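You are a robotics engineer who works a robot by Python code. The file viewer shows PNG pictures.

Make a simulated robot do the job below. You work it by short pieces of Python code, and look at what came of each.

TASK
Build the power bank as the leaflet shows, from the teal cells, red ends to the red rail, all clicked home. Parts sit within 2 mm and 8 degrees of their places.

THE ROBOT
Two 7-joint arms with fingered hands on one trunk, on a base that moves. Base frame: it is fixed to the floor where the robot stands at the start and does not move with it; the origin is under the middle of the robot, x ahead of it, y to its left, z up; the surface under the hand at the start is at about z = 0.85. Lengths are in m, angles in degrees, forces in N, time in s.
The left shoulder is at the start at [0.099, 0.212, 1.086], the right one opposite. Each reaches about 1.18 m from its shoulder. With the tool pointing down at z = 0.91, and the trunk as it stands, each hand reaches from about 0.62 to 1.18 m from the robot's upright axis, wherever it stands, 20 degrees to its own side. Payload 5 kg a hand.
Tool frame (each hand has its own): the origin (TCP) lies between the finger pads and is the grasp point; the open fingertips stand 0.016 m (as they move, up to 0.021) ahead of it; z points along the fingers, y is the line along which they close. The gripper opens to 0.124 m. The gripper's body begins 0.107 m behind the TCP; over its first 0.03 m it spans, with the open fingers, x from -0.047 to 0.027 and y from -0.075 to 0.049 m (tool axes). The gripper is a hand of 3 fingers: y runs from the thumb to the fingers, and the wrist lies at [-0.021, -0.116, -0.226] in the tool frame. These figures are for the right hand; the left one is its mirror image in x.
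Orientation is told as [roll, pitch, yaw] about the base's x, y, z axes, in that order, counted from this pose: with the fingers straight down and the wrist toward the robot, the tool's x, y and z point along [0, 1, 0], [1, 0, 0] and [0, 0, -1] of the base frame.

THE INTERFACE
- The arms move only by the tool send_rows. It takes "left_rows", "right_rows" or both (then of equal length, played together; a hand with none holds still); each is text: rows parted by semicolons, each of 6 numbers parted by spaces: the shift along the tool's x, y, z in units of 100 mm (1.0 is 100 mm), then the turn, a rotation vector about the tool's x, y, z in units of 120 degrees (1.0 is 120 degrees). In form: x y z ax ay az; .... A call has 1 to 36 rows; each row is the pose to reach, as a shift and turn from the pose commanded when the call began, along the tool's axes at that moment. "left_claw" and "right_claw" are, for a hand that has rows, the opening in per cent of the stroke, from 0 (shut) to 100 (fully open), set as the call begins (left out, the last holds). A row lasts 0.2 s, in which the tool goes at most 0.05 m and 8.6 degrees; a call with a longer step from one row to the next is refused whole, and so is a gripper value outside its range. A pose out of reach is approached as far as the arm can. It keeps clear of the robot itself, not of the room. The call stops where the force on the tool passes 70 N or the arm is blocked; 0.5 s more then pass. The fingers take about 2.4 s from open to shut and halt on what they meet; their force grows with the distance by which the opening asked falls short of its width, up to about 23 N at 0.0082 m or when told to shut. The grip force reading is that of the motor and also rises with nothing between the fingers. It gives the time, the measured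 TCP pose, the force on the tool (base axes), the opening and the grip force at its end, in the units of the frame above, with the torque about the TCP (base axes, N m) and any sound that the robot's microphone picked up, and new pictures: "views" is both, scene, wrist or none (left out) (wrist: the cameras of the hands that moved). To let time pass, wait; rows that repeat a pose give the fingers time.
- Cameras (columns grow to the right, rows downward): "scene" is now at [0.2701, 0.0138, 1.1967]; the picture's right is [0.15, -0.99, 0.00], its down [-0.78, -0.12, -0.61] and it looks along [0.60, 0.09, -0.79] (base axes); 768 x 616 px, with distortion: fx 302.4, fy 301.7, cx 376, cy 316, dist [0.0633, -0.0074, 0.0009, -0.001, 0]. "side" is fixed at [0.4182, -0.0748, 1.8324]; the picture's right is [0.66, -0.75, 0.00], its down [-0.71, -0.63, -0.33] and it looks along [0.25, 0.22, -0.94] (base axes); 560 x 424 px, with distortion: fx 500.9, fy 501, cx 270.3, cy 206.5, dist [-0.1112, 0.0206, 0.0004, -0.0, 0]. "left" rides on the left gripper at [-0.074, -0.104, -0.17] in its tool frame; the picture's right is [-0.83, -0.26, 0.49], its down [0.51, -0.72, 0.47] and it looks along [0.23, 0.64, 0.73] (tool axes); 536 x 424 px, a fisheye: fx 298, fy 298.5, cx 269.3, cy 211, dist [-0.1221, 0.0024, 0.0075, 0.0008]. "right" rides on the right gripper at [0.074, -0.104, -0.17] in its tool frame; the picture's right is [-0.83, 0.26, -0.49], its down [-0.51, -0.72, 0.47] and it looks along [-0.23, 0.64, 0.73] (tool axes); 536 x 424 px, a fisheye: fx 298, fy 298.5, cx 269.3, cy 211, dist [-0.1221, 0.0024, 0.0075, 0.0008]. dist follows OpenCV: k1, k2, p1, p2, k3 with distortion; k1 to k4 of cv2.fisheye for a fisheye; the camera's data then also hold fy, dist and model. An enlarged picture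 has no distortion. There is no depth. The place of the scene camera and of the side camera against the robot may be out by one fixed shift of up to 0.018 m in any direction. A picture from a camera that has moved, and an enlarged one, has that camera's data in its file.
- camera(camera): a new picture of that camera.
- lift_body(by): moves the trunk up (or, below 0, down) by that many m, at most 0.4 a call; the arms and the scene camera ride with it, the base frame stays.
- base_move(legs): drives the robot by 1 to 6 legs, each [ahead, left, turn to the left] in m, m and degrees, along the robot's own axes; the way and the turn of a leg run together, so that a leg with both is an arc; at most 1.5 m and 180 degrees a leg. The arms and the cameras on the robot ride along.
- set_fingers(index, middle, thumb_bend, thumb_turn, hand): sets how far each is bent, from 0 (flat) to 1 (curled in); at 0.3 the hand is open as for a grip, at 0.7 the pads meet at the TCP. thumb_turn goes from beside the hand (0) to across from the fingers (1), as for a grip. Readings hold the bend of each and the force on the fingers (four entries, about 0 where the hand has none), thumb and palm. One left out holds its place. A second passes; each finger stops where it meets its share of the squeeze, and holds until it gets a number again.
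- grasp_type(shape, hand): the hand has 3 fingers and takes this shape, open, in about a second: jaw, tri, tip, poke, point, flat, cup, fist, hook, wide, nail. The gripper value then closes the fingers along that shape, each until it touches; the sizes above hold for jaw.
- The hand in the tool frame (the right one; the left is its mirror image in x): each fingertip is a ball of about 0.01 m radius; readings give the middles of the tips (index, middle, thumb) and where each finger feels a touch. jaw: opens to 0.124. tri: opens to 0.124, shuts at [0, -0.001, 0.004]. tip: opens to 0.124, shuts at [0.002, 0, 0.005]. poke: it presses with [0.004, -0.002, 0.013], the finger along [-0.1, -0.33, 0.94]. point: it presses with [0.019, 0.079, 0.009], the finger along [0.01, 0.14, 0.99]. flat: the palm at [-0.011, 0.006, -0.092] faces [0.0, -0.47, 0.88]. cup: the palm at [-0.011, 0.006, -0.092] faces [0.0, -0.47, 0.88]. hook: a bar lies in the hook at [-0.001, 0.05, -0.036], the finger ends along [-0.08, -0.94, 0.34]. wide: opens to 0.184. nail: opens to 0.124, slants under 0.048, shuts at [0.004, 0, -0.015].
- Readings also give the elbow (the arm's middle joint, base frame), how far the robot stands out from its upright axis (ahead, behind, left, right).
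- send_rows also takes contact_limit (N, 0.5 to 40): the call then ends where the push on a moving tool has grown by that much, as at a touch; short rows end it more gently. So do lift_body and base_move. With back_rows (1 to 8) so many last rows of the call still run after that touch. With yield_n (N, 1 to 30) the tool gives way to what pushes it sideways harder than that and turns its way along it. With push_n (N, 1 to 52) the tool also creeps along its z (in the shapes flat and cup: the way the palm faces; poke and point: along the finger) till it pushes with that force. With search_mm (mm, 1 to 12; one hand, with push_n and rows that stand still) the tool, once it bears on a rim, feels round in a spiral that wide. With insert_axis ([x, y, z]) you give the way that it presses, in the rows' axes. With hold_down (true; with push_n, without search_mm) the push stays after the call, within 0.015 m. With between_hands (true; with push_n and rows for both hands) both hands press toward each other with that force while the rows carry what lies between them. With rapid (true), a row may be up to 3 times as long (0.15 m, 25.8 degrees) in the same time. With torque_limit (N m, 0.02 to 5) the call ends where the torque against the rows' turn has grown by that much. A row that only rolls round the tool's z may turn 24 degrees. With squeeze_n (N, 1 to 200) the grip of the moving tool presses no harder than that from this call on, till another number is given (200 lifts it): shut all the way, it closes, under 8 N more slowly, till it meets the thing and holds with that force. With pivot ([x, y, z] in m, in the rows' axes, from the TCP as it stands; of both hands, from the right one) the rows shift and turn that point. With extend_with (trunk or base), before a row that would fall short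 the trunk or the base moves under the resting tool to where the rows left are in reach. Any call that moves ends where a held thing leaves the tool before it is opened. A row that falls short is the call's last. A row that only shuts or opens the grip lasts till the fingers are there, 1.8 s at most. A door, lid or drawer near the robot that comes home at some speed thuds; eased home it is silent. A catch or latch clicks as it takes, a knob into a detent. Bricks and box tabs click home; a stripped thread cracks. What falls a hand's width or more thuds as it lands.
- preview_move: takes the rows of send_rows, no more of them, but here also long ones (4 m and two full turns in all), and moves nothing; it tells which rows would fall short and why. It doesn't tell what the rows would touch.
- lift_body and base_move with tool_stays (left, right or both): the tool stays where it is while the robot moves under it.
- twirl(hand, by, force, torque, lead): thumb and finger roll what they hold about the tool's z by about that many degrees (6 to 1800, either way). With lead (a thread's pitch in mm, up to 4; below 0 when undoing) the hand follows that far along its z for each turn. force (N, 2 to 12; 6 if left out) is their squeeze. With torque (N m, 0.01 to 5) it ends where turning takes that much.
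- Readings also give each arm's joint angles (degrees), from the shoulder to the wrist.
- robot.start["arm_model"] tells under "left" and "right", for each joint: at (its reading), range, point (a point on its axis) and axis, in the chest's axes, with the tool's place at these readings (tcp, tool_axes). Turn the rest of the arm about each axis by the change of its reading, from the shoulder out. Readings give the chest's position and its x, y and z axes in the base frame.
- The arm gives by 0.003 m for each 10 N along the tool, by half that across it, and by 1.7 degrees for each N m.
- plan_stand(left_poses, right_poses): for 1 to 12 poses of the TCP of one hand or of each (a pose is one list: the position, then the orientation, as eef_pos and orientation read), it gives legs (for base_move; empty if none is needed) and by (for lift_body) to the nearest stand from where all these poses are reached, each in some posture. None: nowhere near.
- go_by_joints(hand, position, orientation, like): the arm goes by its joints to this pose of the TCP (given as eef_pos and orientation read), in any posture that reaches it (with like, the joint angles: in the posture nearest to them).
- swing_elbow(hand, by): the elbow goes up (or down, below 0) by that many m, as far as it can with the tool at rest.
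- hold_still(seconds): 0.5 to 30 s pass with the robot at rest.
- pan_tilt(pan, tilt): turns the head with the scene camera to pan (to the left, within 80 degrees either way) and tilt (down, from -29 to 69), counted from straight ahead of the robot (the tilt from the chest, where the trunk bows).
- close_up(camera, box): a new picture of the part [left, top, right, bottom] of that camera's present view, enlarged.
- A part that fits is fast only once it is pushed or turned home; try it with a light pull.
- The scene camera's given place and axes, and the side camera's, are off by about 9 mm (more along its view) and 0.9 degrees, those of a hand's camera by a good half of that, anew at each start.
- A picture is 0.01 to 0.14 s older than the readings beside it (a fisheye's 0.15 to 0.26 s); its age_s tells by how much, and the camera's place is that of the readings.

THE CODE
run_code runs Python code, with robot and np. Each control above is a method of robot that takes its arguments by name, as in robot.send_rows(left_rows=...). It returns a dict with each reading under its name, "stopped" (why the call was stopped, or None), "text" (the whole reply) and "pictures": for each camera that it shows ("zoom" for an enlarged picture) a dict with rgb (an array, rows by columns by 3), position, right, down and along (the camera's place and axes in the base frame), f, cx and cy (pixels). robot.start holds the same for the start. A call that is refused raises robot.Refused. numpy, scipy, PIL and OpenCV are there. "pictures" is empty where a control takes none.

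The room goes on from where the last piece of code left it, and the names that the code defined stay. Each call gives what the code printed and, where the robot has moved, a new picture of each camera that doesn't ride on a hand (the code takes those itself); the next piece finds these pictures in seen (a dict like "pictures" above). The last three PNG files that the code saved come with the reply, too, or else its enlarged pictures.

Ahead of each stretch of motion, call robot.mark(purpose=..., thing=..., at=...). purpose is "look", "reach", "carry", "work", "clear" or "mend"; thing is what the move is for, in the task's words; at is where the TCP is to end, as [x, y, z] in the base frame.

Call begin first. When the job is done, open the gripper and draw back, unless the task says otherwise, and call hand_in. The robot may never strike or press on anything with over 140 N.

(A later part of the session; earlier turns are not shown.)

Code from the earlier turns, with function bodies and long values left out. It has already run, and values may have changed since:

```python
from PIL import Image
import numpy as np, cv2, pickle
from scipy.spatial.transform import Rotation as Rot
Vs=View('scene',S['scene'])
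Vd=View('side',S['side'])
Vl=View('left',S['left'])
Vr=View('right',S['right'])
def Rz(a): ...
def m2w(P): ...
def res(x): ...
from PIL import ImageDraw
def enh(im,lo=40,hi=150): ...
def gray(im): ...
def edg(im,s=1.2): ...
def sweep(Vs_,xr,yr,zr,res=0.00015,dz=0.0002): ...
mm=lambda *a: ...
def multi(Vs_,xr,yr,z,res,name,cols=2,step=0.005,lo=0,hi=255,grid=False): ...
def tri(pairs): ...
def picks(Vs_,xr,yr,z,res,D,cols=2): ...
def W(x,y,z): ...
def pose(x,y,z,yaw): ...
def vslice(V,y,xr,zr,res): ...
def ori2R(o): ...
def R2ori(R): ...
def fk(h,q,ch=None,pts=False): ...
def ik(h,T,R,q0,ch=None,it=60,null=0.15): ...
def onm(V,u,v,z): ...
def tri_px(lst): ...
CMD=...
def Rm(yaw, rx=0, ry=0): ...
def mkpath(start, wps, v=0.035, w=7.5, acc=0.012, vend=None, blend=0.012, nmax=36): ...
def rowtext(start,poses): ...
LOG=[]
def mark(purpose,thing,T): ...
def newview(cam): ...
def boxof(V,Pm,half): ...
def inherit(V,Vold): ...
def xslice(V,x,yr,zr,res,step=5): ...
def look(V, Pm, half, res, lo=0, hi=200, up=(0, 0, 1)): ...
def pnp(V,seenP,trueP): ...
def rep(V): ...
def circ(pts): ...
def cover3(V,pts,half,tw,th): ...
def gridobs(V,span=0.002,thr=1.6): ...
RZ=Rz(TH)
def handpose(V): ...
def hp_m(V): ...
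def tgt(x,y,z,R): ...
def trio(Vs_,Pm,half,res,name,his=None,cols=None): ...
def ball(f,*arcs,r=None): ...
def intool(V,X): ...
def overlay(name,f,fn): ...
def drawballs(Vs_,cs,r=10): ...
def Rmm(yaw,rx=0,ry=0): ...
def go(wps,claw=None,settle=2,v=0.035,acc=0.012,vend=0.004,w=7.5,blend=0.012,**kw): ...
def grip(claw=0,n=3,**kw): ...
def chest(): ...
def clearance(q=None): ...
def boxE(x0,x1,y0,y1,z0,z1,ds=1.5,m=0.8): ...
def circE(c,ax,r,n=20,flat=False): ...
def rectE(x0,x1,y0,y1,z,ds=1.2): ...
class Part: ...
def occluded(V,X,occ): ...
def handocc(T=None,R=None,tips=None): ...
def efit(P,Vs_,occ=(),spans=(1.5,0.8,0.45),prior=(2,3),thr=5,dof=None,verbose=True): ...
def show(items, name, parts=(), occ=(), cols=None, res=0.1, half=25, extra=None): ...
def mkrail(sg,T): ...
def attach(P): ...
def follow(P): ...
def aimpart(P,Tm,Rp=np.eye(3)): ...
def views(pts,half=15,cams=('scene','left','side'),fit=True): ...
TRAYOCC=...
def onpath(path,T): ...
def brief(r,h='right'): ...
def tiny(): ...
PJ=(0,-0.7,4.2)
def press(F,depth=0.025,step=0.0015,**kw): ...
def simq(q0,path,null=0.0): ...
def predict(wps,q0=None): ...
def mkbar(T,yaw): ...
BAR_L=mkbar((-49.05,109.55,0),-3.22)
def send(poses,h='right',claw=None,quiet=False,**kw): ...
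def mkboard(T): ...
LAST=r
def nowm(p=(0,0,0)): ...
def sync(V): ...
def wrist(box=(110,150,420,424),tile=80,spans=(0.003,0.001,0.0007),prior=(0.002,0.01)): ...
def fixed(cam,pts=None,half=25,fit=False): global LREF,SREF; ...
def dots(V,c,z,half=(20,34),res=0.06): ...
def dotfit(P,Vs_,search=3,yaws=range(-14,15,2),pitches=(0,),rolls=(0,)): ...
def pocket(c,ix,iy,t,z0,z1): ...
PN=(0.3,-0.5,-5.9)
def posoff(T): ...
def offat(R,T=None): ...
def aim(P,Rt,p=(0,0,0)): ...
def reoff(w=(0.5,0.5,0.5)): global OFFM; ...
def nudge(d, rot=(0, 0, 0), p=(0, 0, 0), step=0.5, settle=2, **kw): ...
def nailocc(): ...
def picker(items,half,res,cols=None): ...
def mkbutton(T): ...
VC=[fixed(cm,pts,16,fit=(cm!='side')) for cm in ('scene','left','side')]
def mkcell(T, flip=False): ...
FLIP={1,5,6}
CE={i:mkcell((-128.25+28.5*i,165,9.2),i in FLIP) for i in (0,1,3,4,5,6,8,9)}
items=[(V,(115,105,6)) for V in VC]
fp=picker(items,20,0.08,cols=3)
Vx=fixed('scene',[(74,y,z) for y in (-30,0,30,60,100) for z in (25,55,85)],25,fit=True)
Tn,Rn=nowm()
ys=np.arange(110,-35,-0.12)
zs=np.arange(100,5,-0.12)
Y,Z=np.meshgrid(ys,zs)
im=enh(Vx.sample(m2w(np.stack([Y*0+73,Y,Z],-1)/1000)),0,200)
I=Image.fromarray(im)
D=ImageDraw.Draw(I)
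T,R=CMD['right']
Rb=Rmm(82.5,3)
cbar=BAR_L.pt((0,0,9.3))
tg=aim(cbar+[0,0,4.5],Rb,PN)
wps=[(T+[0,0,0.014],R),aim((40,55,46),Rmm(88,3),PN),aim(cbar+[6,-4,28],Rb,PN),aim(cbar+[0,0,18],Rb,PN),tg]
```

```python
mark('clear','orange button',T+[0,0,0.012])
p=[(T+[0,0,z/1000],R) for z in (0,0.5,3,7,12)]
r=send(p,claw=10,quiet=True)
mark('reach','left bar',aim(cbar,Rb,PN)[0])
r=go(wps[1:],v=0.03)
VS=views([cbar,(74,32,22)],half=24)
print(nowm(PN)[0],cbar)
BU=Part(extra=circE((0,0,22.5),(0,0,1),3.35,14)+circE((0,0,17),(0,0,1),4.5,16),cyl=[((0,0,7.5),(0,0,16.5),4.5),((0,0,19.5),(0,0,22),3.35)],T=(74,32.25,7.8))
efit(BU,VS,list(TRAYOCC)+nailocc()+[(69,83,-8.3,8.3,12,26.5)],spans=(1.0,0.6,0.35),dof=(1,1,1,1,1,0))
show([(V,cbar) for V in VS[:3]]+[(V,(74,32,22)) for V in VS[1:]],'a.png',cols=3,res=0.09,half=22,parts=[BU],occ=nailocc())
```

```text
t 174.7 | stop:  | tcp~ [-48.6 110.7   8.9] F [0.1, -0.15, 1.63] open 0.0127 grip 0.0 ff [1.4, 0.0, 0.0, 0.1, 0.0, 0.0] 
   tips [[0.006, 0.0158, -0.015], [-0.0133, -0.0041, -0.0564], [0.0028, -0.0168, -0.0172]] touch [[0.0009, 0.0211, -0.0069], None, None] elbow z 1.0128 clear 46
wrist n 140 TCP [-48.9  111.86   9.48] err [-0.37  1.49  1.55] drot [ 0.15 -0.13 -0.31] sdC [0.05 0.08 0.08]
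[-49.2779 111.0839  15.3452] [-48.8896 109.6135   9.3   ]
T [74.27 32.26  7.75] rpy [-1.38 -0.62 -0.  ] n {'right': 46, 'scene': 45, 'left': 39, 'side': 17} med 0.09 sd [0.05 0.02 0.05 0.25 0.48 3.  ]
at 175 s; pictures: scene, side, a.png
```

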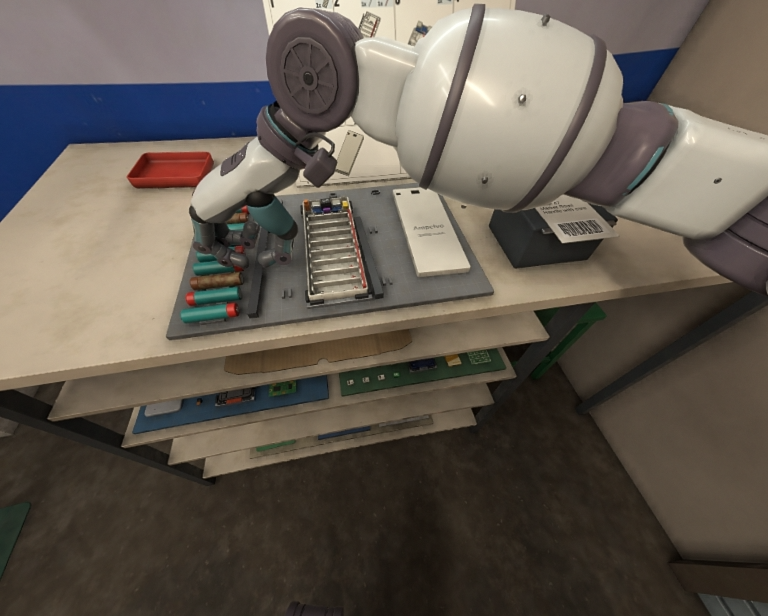

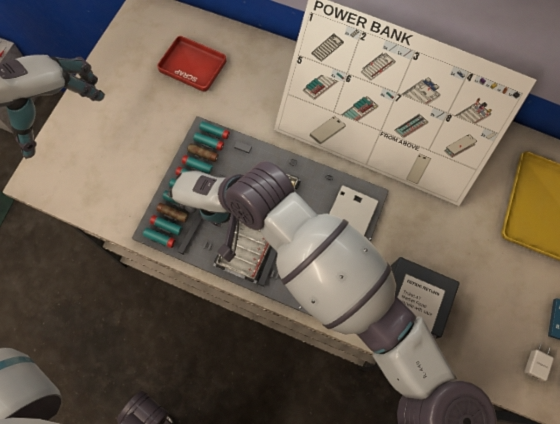

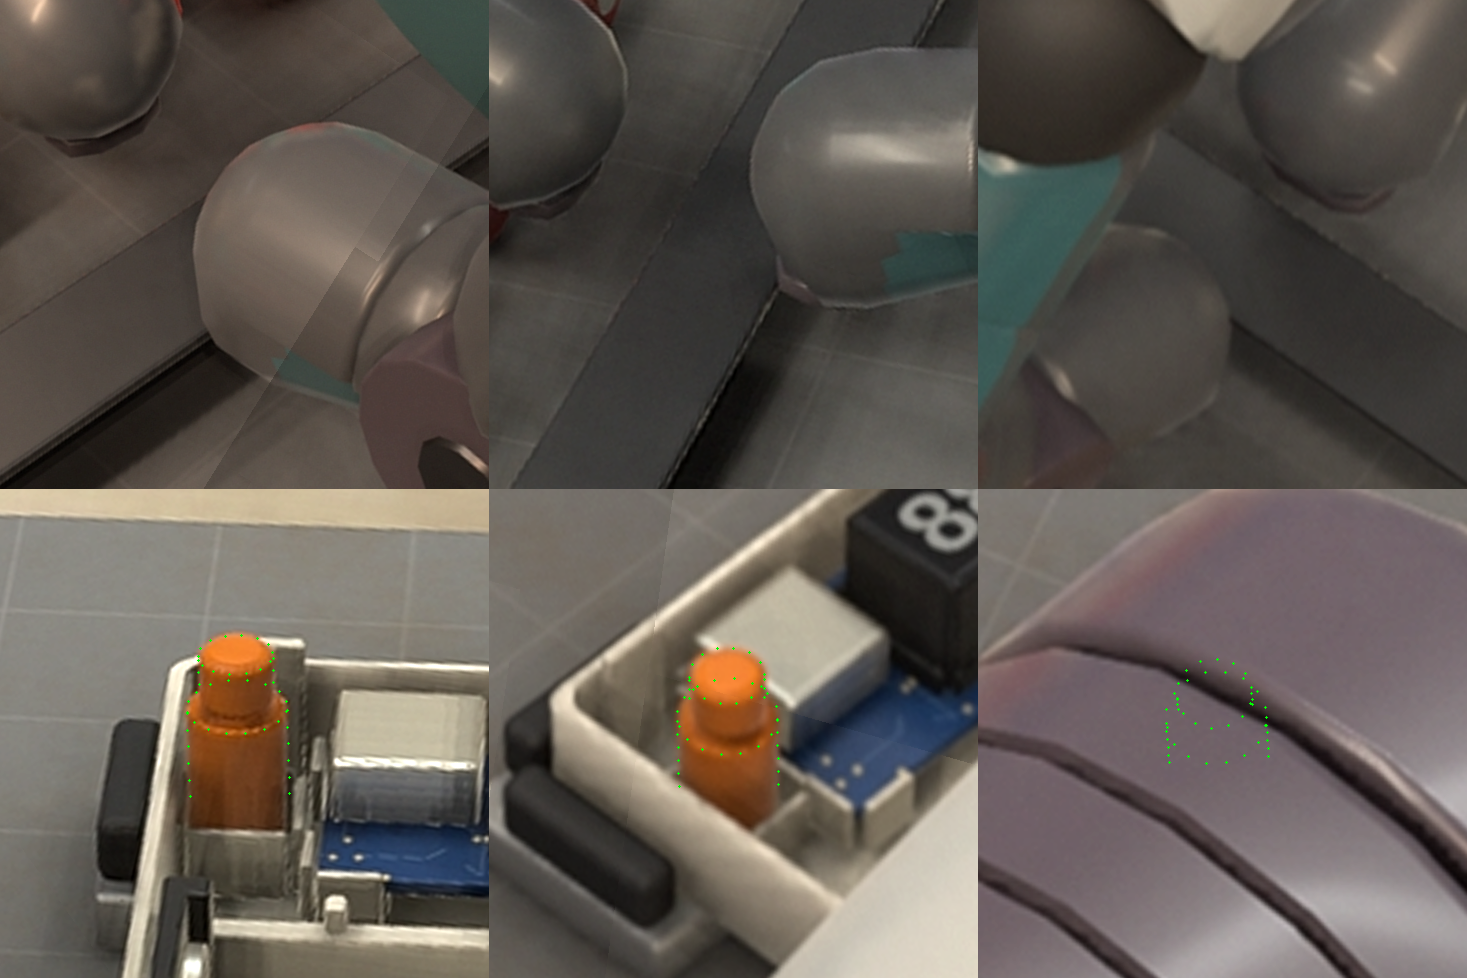

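```python
reoff((0.3,0.3,0.3))
T,R=CMD['right']
PT=np.array([2.0,-7.0,-5.0]); Rs=Rmm(84,10)
pb=BAR_L.pt((-7.0,0,10.5))
a1=aim(pb+[0,0,5.0],Rs,PT); a2=aim(pb+[0,0,-4],Rs,PT)
mark('mend','left bar',aim(pb,Rs,PT)[0])
r=go([(T+[0,0,0.001],R),a1],claw=2,v=0.004,acc=0.003,vend=0.003,w=3,settle=0,quiet=True)
r=go([a2],v=0.0012,acc=0.0012,vend=0.0012,settle=0,contact_limit=3)
VS=views([pb,(-42,135,14),(-71,135,14)],half=24,cams=('scene','left'))
print(nowm(PT)[0],pb)
show([(V,pb+[0,10,5]) for V in VS],'a.png',cols=3,res=0.14,half=35)
```

```text
t 178.1 | stop: stopped in row 8 (right hand): the force on the tool changed by as much as was asked; the commanded pose now lies on the row's line, as far along as t | tcp~ [-52.4 119.3   6.6] F [1.0, 0.0, 1.6] open 0.0027 grip 0.1 ff [0.0, 0.0, 0.0, 0.1, 1.2, 0.1] 
   tips [[0.0055, 0.0111, -0.0138], [-0.0129, -0.0033, -0.0566], [0.0031, -0.0127, -0.0172]] touch [None, None, [0.0029, -0.0129, -0.0061]] elbow z 0.9899 clear 19
wrist n 148 TCP [-52.5  118.6    6.98] err [0.65 1.07 0.46] drot [ 0.17 -0.05 -0.26] sdC [0.04 0.07 0.08]
[-55.2636 111.0787  10.7104] [-55.8784 110.0085  10.5   ]
at 178 s; pictures: scene, side, a.png
```

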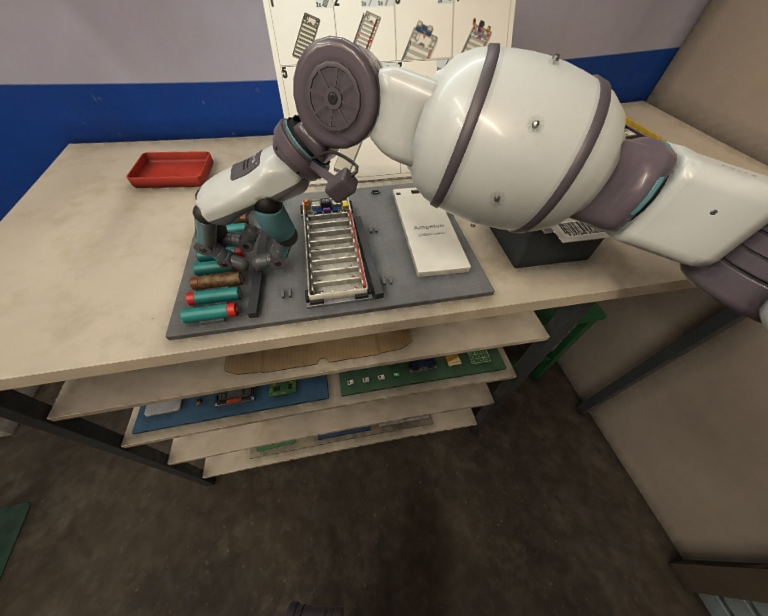

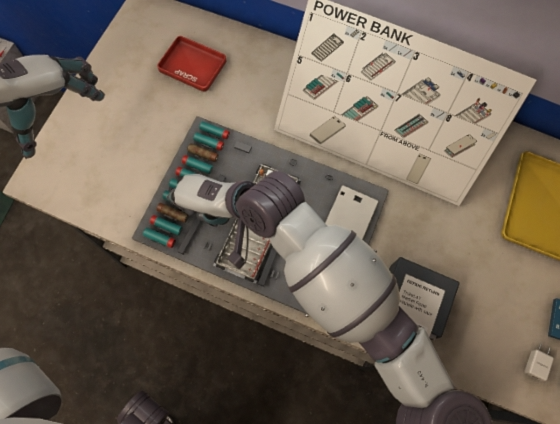

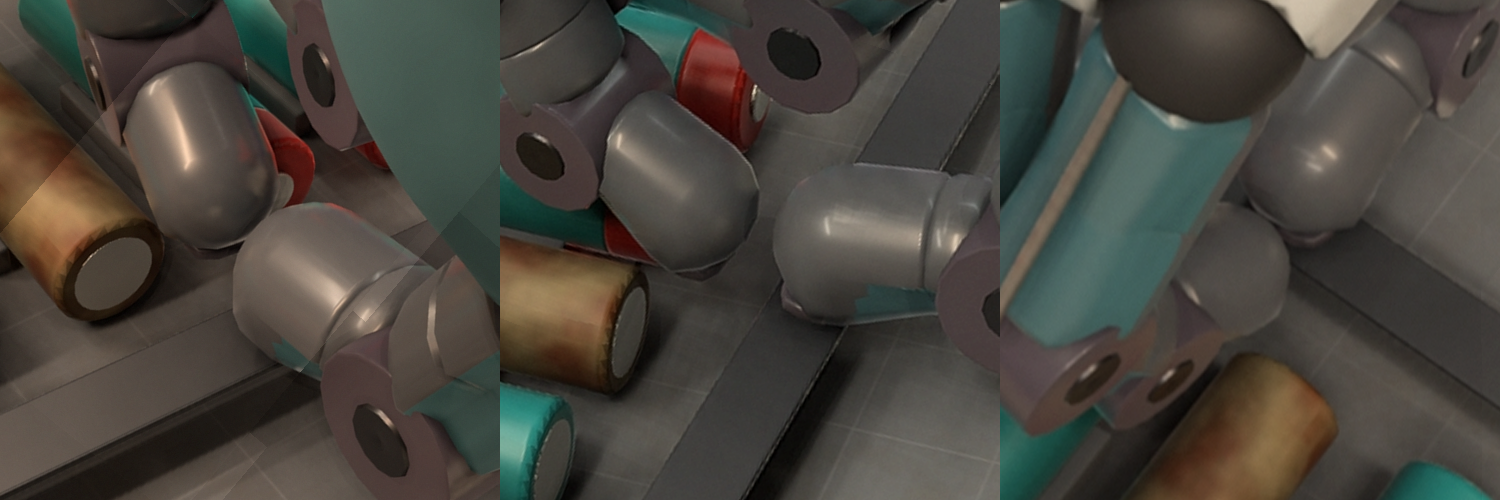

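```python
T,R=CMD['right']
def moved(d,rot=(0,0,0),p=(0,0,0),base=None):
    T,R=CMD['right'] if base is None else base
    dR=RZ@Rot.from_rotvec(np.radians(rot)).as_matrix()@RZ.T; pw=R@np.array(p)/1000
    return (T+RZ@np.array(d)/1000+pw-dR@pw,dR@R)
PC=np.array([2.9,-11,-5.8])
end=moved((0.5,-12.5,0),(-3,0,3.2),PC)
predict([end])
q=LAST['right_joint angles']; print(q)
z=robot.close_up(camera='left',box=[380,60,536,190]); Image.fromarray(z['pictures']['zoom']['rgb']).save('a.png')
z=robot.close_up(camera='scene',box=[470,130,700,290]); Image.fromarray(z['pictures']['zoom']['rgb']).save('b.png')
print([ (l[3]['time_s'],clearance(l[3]['right_joint angles'])) for l in LOG if clearance(l[3]['right_joint angles'])<36])
```

```text
pred q [114.  17. -77. 104.  99. -61. -24.] elbow z 1.001 min clear 30 min margin 40 err 0.0000
[112.2, 17.7, -77.1, 104.9, 95.8, -57.1, -21.0]
[(4.7, 21), (8.6, 16), (10.3, -3), (176.0, 22), (178.1, 19)]
at 178 s; pictures: a.png, b.png
```

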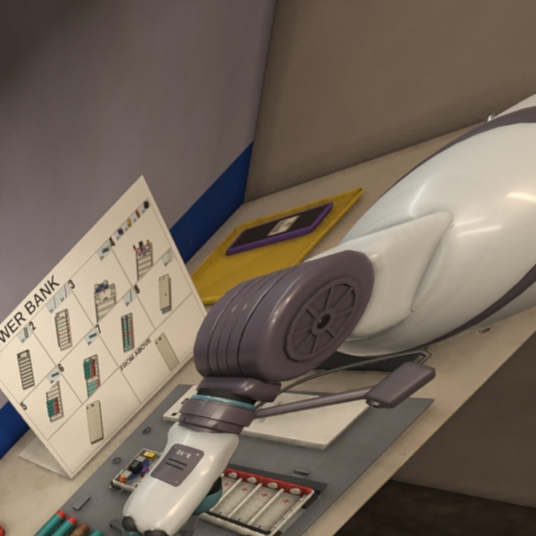

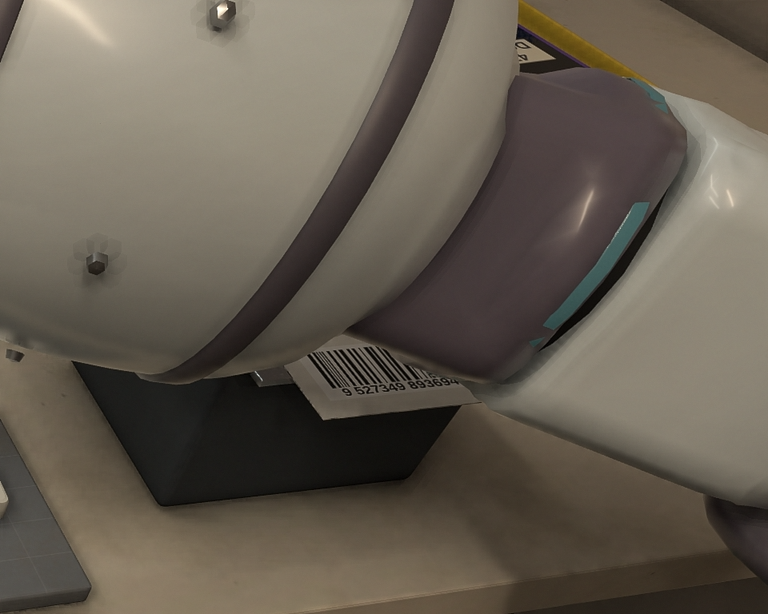

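```python
mark('work','left bar',end[0])
p=[(T,R)]+mkpath((T,R),[end],v=0.003,acc=0.002,vend=0.002,w=1.5)+[end]
r=send(p,push_n=3)
ptsl=[(x,100,9) for x in (-135,-90,-50,0,40)]
VS=views(ptsl,half=22)
BAR_L.T=np.array([-48.5,97.5,0]); BAR_L.R=np.eye(3)
efit(BAR_L,VS[:3],nailocc(),spans=(3,1.5,0.8,0.4),dof=(1,1,0,0,0,1),prior=(5,5))
multi([VS[2],VS[1]],(-150,60),(60,150),10.5,0.2,'a.png',cols=2,step=0.01,hi=200)
```

```text
t 179.8 | stop:  | tcp~ [-52.9 107.4   6. ] F [-0.9, 2.4, 4.3] open 0.0039 grip 0.0 ff [4.5, 0.0, 0.0, 0.0, 0.9, 0.0] 
   tips [[0.0059, 0.0126, -0.0149], [-0.0129, -0.0033, -0.0566], [0.0023, -0.0131, -0.0159]] touch [[0.0031, 0.0055, -0.0061], None, [-0.0029, -0.0049, -0.0048]] elbow z 0.9917 clear 24
wrist n 150 TCP [-53.29 108.91   6.05] err [-0.01  3.81  0.24] drot [ 0.66  0.06 -0.22] sdC [0.05 0.07 0.08]
T [-48.74  98.4    0.  ] rpy [ 0.    0.   -0.86] n {'right': 40, 'scene': 32, 'left': 29} med 0.18 sd [0.05 0.04 5.   5.   5.   0.05]
at 180 s; pictures: scene, side, a.png
```

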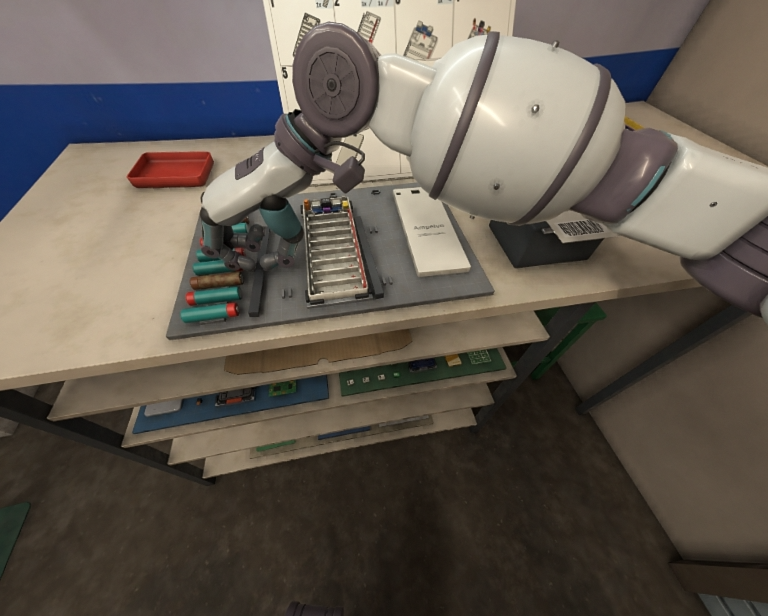

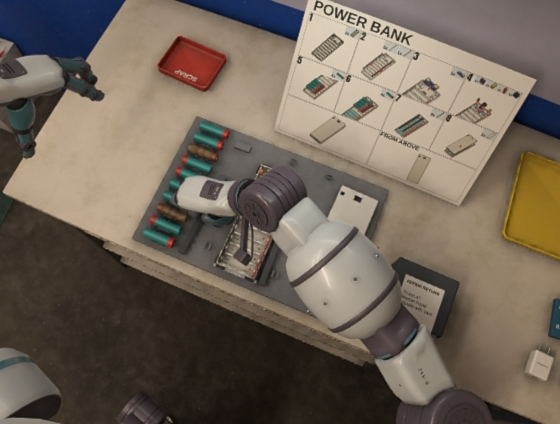

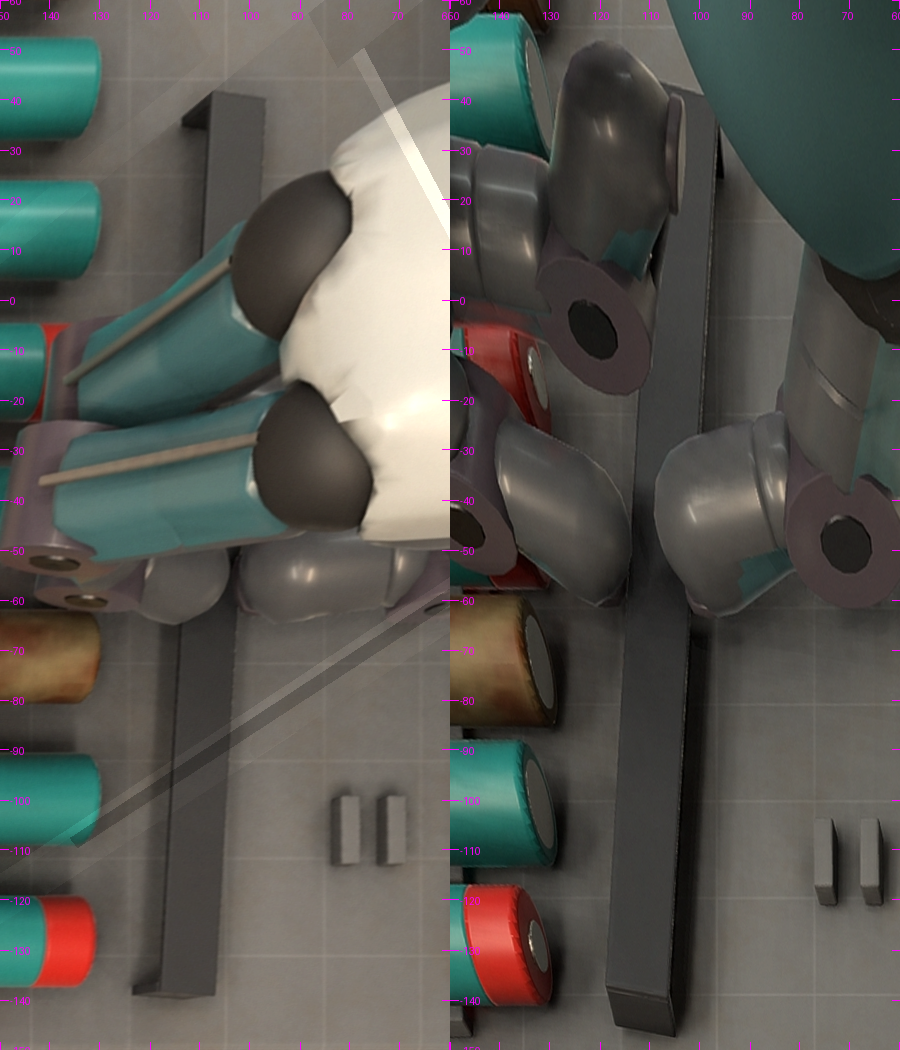

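```python
BAR_L.T=np.array([-48.9,109.3,0.9]); BAR_L.R=Rot.from_euler('xyz',[9,0,-3.24],degrees=True).as_matrix()
efit(BAR_L,VS[:3],nailocc(),spans=(1.5,0.8,0.4),prior=(5,8))
print(nowm(PN)[0])
items=[(VS[1],(-138,114,6)),(VS[2],(-138,114,6)),(VS[2],(40,104,6)),(VS[0],(-55,108,10)),(VS[1],(-55,108,10)),(VS[2],(-55,108,10))]
show(items,'a.png',cols=3,res=0.07,half=16,parts=[BAR_L],occ=nailocc())
for l in LOG:
    if 'push_n' in l[4] or 'yield_n' in l[4]: print(l[3]['time_s'],l[4],l[3]['right_shape'],l[3]['right_opening'],l[3].get('right_touch'),l[3]['right_ft_force'])
```

```text
T [-48.83 109.27   0.59] rpy [ 9.65  0.07 -3.26] n {'right': 66, 'scene': 130, 'left': 119} med 0.08 sd [0.02 0.02 0.03 0.23 0.03 0.01]
[-53.5624 107.6469  11.8387]
30.2 {'push_n': 14} jaw 0.0035 [None, [-0.0101, 0.006, 0.0147], None] [-0.4, 1.7, 14.2]
31.5 {'push_n': 24} jaw 0.0033 [[0.0081, 0.0107, 0.0137], [-0.0102, 0.0066, 0.0138], None] [-0.3, 1.2, 23.4]
33.6 {'push_n': 4} jaw 0.0052 [None, [-0.0194, 0.0095, 0.0141], None] [-0.8, 2.1, 2.5]
43.8 {'push_n': 14} jaw 0.0001 [[0.0073, 0.0022, 0.0051], [-0.0162, 0.0015, 0.0056], [-0.0014, -0.0034, 0.0047]] [0.5, -2.7, 14.1]
179.8 {'push_n': 3} nail 0.0039 [[0.0031, 0.0055, -0.0061], None, [-0.0029, -0.0049, -0.0048]] [-0.9, 2.4, 4.3]
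at 180 s; pictures: a.png
```

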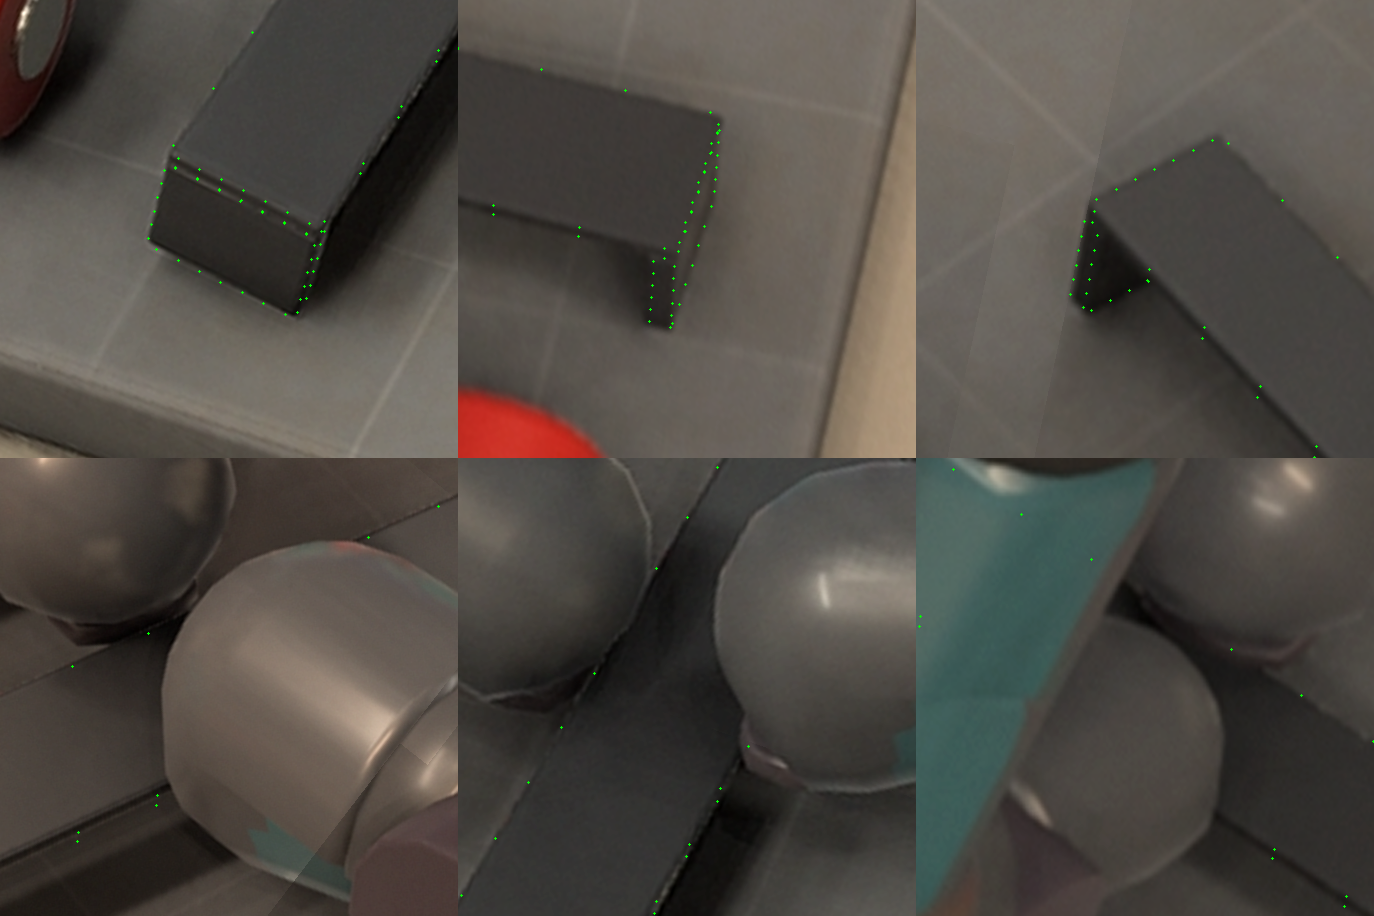

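```python
mark('mend','left bar',aim((-54,110,9.5),Rmm(86,6),PN)[0])
T,R=CMD['right']
e1=moved((-0.3,3.0,2.5),(0,0,0),PN); e2=moved((-0.6,4.6,2.5),(-1.0,0,-1.2),PN)
r=send([e1,e2,e2,e2],claw=8)
VS=views(ptsl,half=22,cams=('scene','left'))
BAR_L.T=np.array([-48.9,109.5,0]); BAR_L.R=Rz(np.radians(-3.25))
efit(BAR_L,VS[:3],nailocc(),spans=(1.2,0.7,0.4),prior=(5,8))
print(nowm(PN)[0],nowm()[1])
items=[(V,(-55,116,12)) for V in VS]
show(items,'a.png',cols=3,res=0.1,half=25,parts=[BAR_L],occ=nailocc())
```

```text
t 180.7 | stop:  | tcp~ [-52.5 110.3   8.2] F [-0.05, 0.01, -0.52] open 0.011 grip 0.0 ff [0.0, 0.0, 0.0, 0.1, 0.0, 0.0] 
   tips [[0.0054, 0.0155, -0.0147], [-0.0129, -0.0033, -0.0566], [0.0028, -0.018, -0.0164]] touch None elbow z 0.9977 clear 31
wrist n 138 TCP [-53.97 111.27   7.42] err [-0.11  1.66 -0.66] drot [ 0.24 -0.2  -0.01] sdC [0.05 0.08 0.08]
T [-48.84 109.71   0.04] rpy [-0.37 -0.03 -3.31] n {'right': 43, 'scene': 124, 'left': 99} med 0.08 sd [0.02 0.02 0.03 0.26 0.03 0.02]
[-54.2942 110.1499  13.2342] [[-0.9975  0.0701 -0.0024]
 [ 0.0694  0.9917  0.1087]
 [ 0.01    0.1082 -0.9941]]
at 181 s; pictures: scene, side, a.png
```

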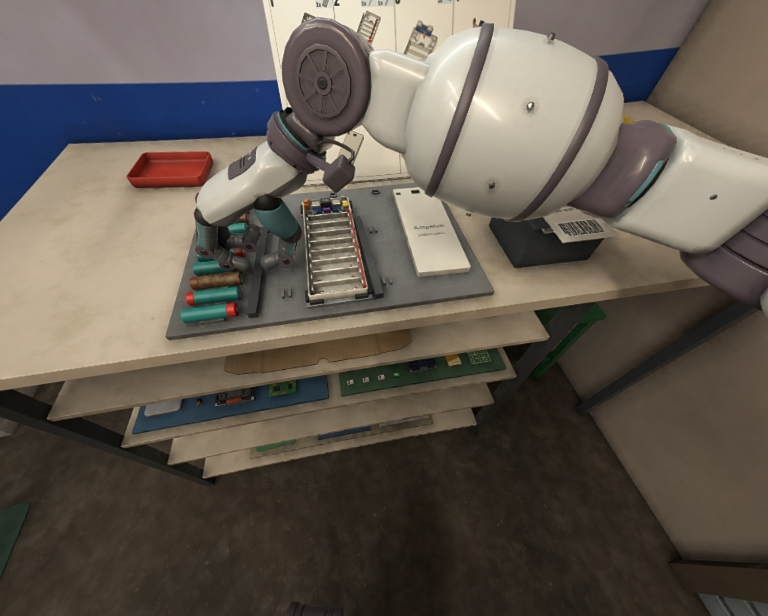

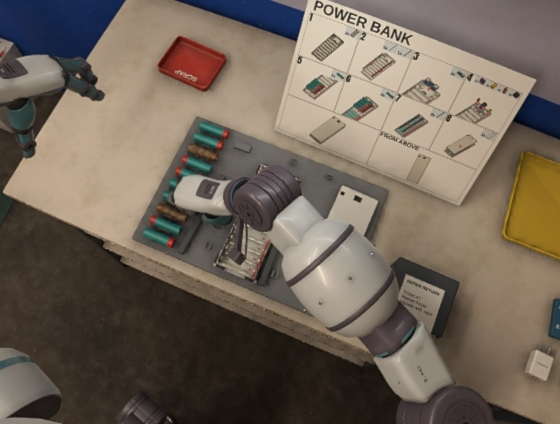

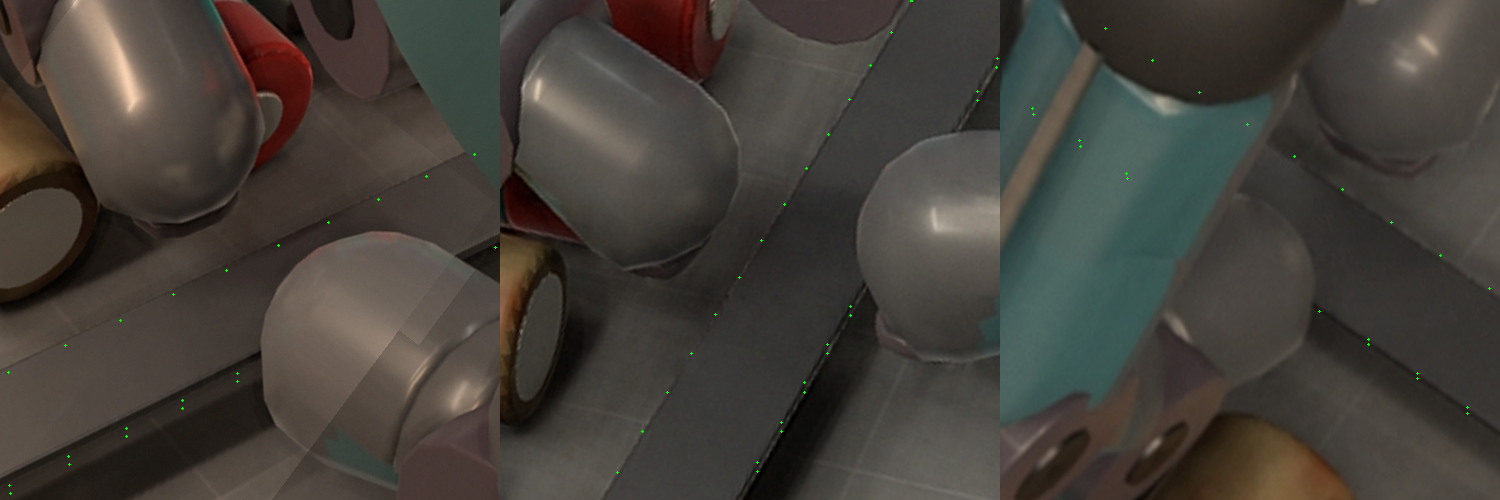

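```python
r=nudge((0,-0.3,-4.3),rot=(-1,0,0),p=PN,step=1.0,contact_limit=1.5)
V=wrist(); sync(V); print(nowm(PN)[0])
VS=[V]+[fixed(cm,[(-55,116,12)],25,fit=True) for cm in ('scene','left')]
show([(V,(-55,116,12)) for V in VS],'a.png',cols=3,res=0.1,half=25)
```

```text
t 182.3 | stop:  | tcp~ [-52.6 110.1   3.2] F [-0.22, -0.31, 1.05] open 0.0104 grip 0.1 ff [0.4, 0.0, 0.1, 0.0, 0.1, 0.0] 
   tips [[0.0054, 0.0155, -0.0147], [-0.0129, -0.0033, -0.0566], [0.0033, -0.0163, -0.0171]] touch None elbow z 1.0001 clear 31
wrist n 142 TCP [-53.47 110.53   3.26] err [ 0.4   1.32 -0.51] drot [ 0.55 -0.01 -0.31] sdC [0.05 0.07 0.07]
[-53.773  109.4819   9.0899]
at 182 s; pictures: scene, side, a.png
```

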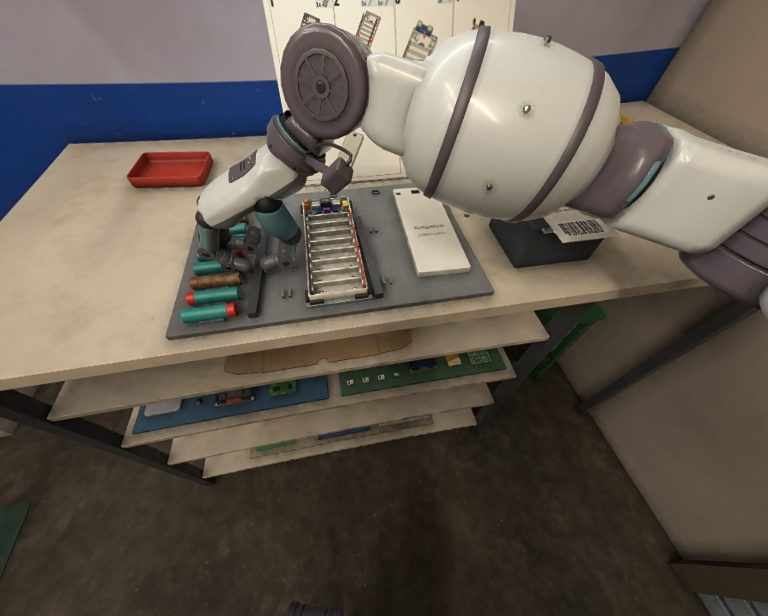

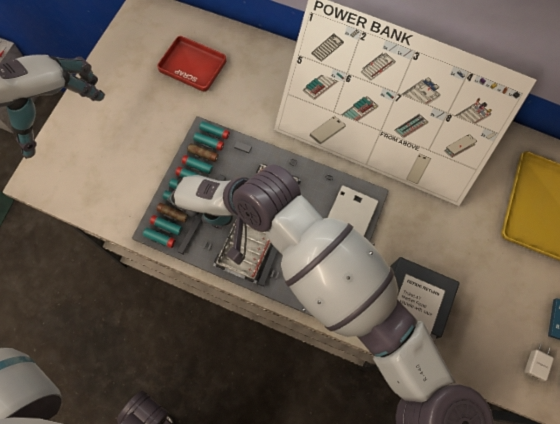

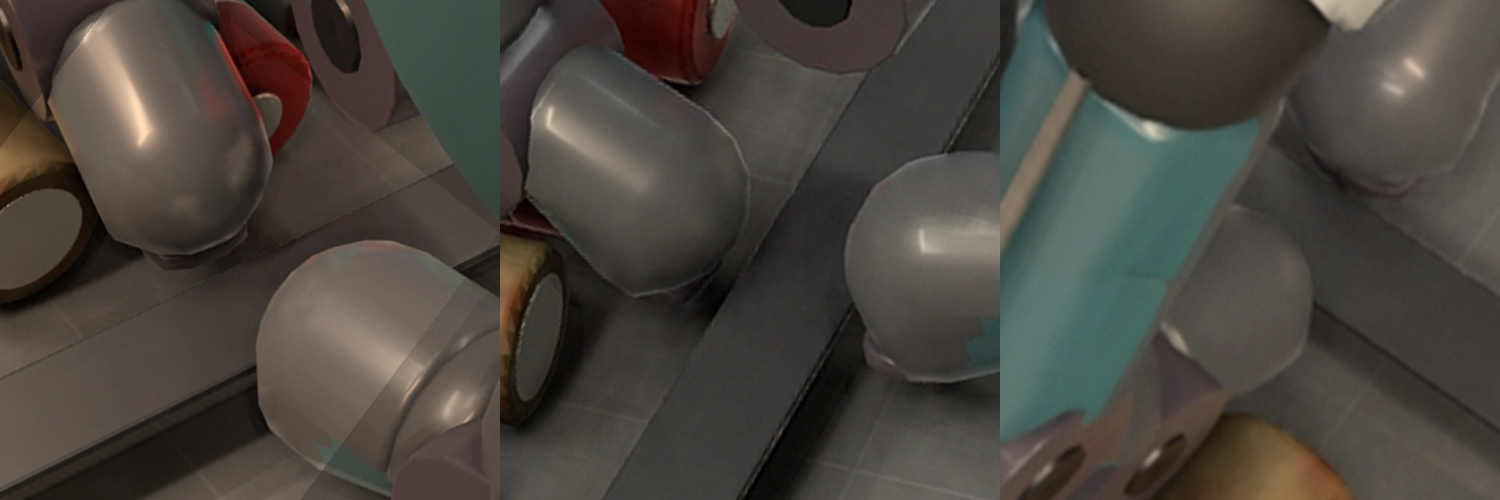

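```python
r=grip(0,n=4,squeeze_n=6)
VS=views(ptsl,half=22,cams=('scene','left'))
efit(BAR_L,VS[:3],nailocc(),spans=(2.5,1.2,0.7,0.4),prior=(5,8))
attach(BAR_L); print(BAR_L.hT, nowm(PN)[0])
items=[(VS[1],(-138,114,6)),(VS[2],(-138,114,6)),(VS[2],(40,104,6)),(VS[0],(-55,110,10)),(VS[1],(-55,110,10)),(VS[2],(-55,110,10))]
show(items,'a.png',cols=3,res=0.08,half=18,parts=[BAR_L],occ=nailocc())
```

```text
t 184.0 | stop:  | tcp~ [-52.5 110.    3.5] F [0.2, -0.04, 1.31] open 0.0032 grip 4.8 ff [4.6, 0.1, 0.0, 0.0, 6.1, 0.1] 
   tips [[0.0062, 0.0119, -0.0137], [-0.0134, -0.0043, -0.0673], [0.0027, -0.0127, -0.0167]] touch [[0.0002, 0.0049, -0.0058], None, [0.0035, -0.0069, -0.0076]] elbow z 1.0001 clear 31
wrist n 146 TCP [-53.46 110.4    3.53] err [ 0.4   1.19 -0.24] drot [ 0.51 -0.01 -0.29] sdC [0.05 0.07 0.08]
T [-49.14 109.11   0.08] rpy [-0.45 -0.06 -4.08] n {'right': 59, 'scene': 113, 'left': 109} med 0.08 sd [0.02 0.02 0.03 0.21 0.03 0.02]
[-4.4496 -1.2889  3.2856] [-53.7671 109.3601   9.3557]
at 184 s; pictures: scene, side, a.png
```

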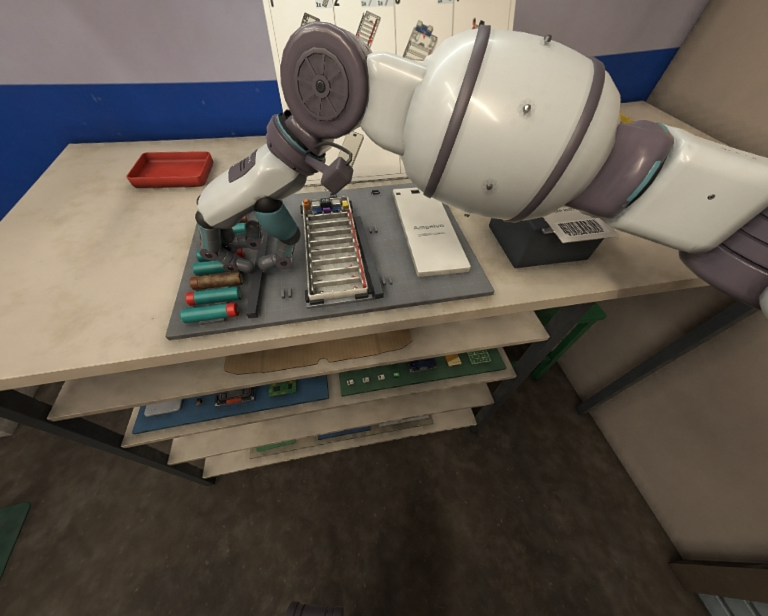

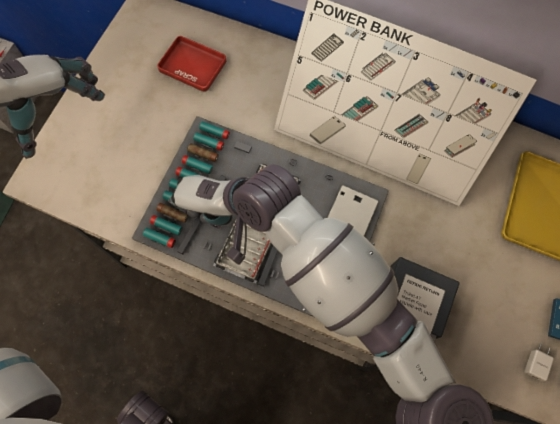

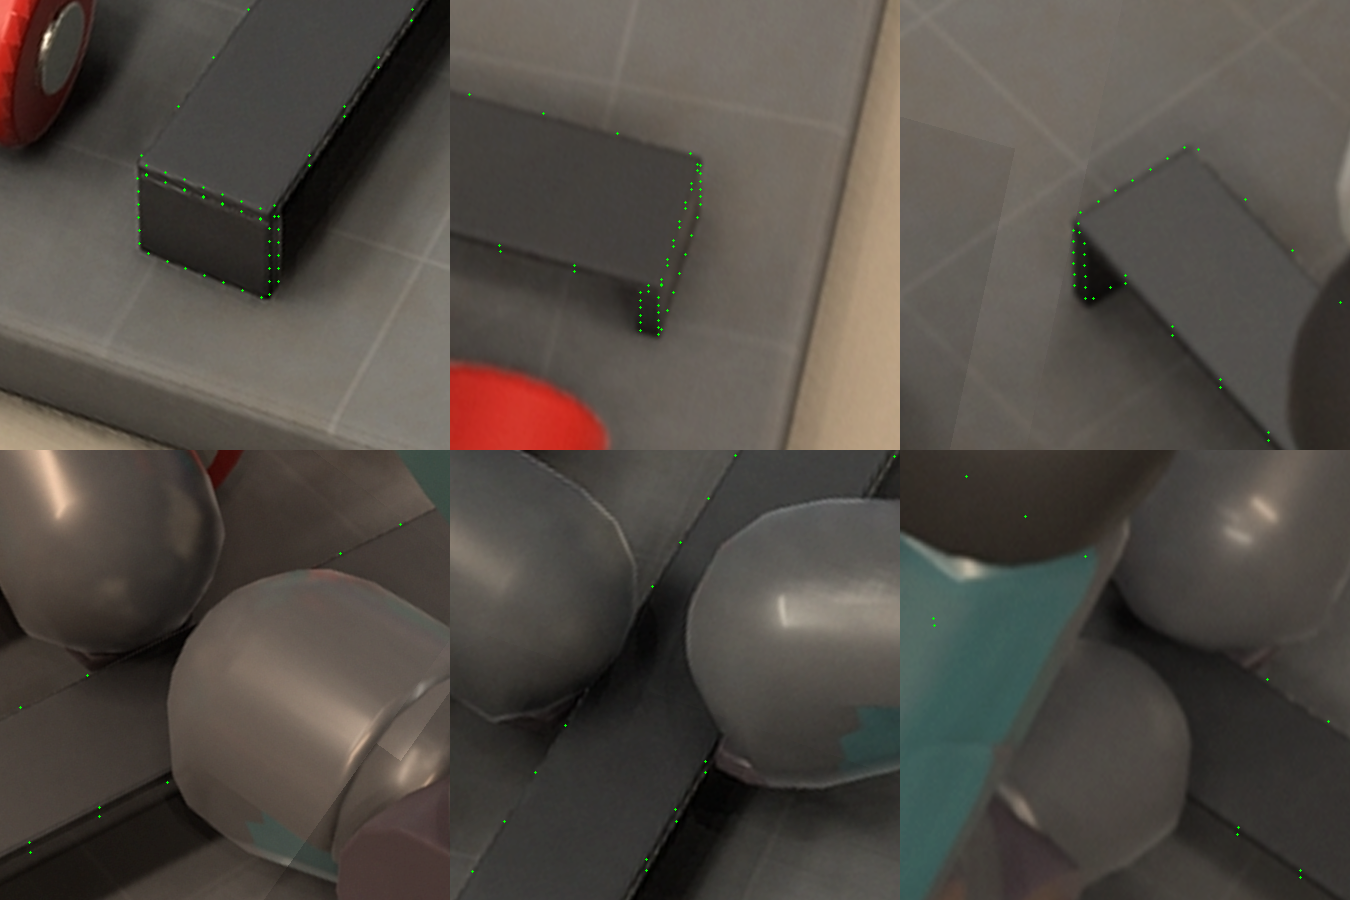

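```python
T,R=CMD['right']
e1=moved((0,0,4),(0,0,0),BAR_L.hT); e2=moved((0,-11.0,4),(0,0,4.0),BAR_L.hT); e3=moved((0,-11.0,2.5),(0,0,4.0),BAR_L.hT)
mark('carry','left bar',moved((0,-11.5,0),(0,0,4.0),BAR_L.hT)[0])
r=go([e1,e2,e3],v=0.005,acc=0.003,vend=0.002,w=2.5,blend=0.002)
VS=views(ptsl,half=24,cams=('scene','left'))
follow(BAR_L); print(BAR_L.pose())
efit(BAR_L,VS[:3],nailocc(),spans=(3,1.5,0.7,0.4),prior=(5,8))
attach(BAR_L); print(BAR_L.hT, nowm(PN)[0])
items=[(VS[1],(-138,98,6)),(VS[2],(-138,98,6)),(VS[2],(40,98,6)),(VS[0],(-55,98,10)),(VS[1],(-55,98,10)),(VS[2],(-55,98,10))]
show(items,'a.png',cols=3,res=0.08,half=18,parts=[BAR_L],occ=nailocc())
```

```text
t 185.5 | stop:  | tcp~ [-52.7  99.7   6.8] F [-0.21, 0.04, -0.31] open 0.0026 grip 5.2 ff [4.1, 0.1, 0.0, 0.1, 8.4, 0.0] 
   tips [[0.0062, 0.0119, -0.0137], [-0.0134, -0.0043, -0.0673], [0.0027, -0.0127, -0.0167]] touch [[0.0002, 0.0047, -0.0065], None, [0.006, -0.0072, -0.0077]] elbow z 1.0003 clear 31
wrist n 142 TCP [-53.14 100.3    5.81] err [ 0.76  2.39 -0.46] drot [ 0.08 -0.06 -0.41] sdC [0.06 0.08 0.08]
T [-48.74  99.27   2.38] rpy [-0.88 -0.14 -0.2 ]
T [-49.25  99.23   2.11] rpy [ 1.73  1.07 -2.71] n {'right': 67, 'scene': 122, 'left': 120} med 0.07 sd [0.02 0.02 0.03 0.21 0.02 0.01]
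[-3.9431 -1.3636  3.5553] [-53.3877  99.2836  11.6474]
at 186 s; pictures: scene, side, a.png
```

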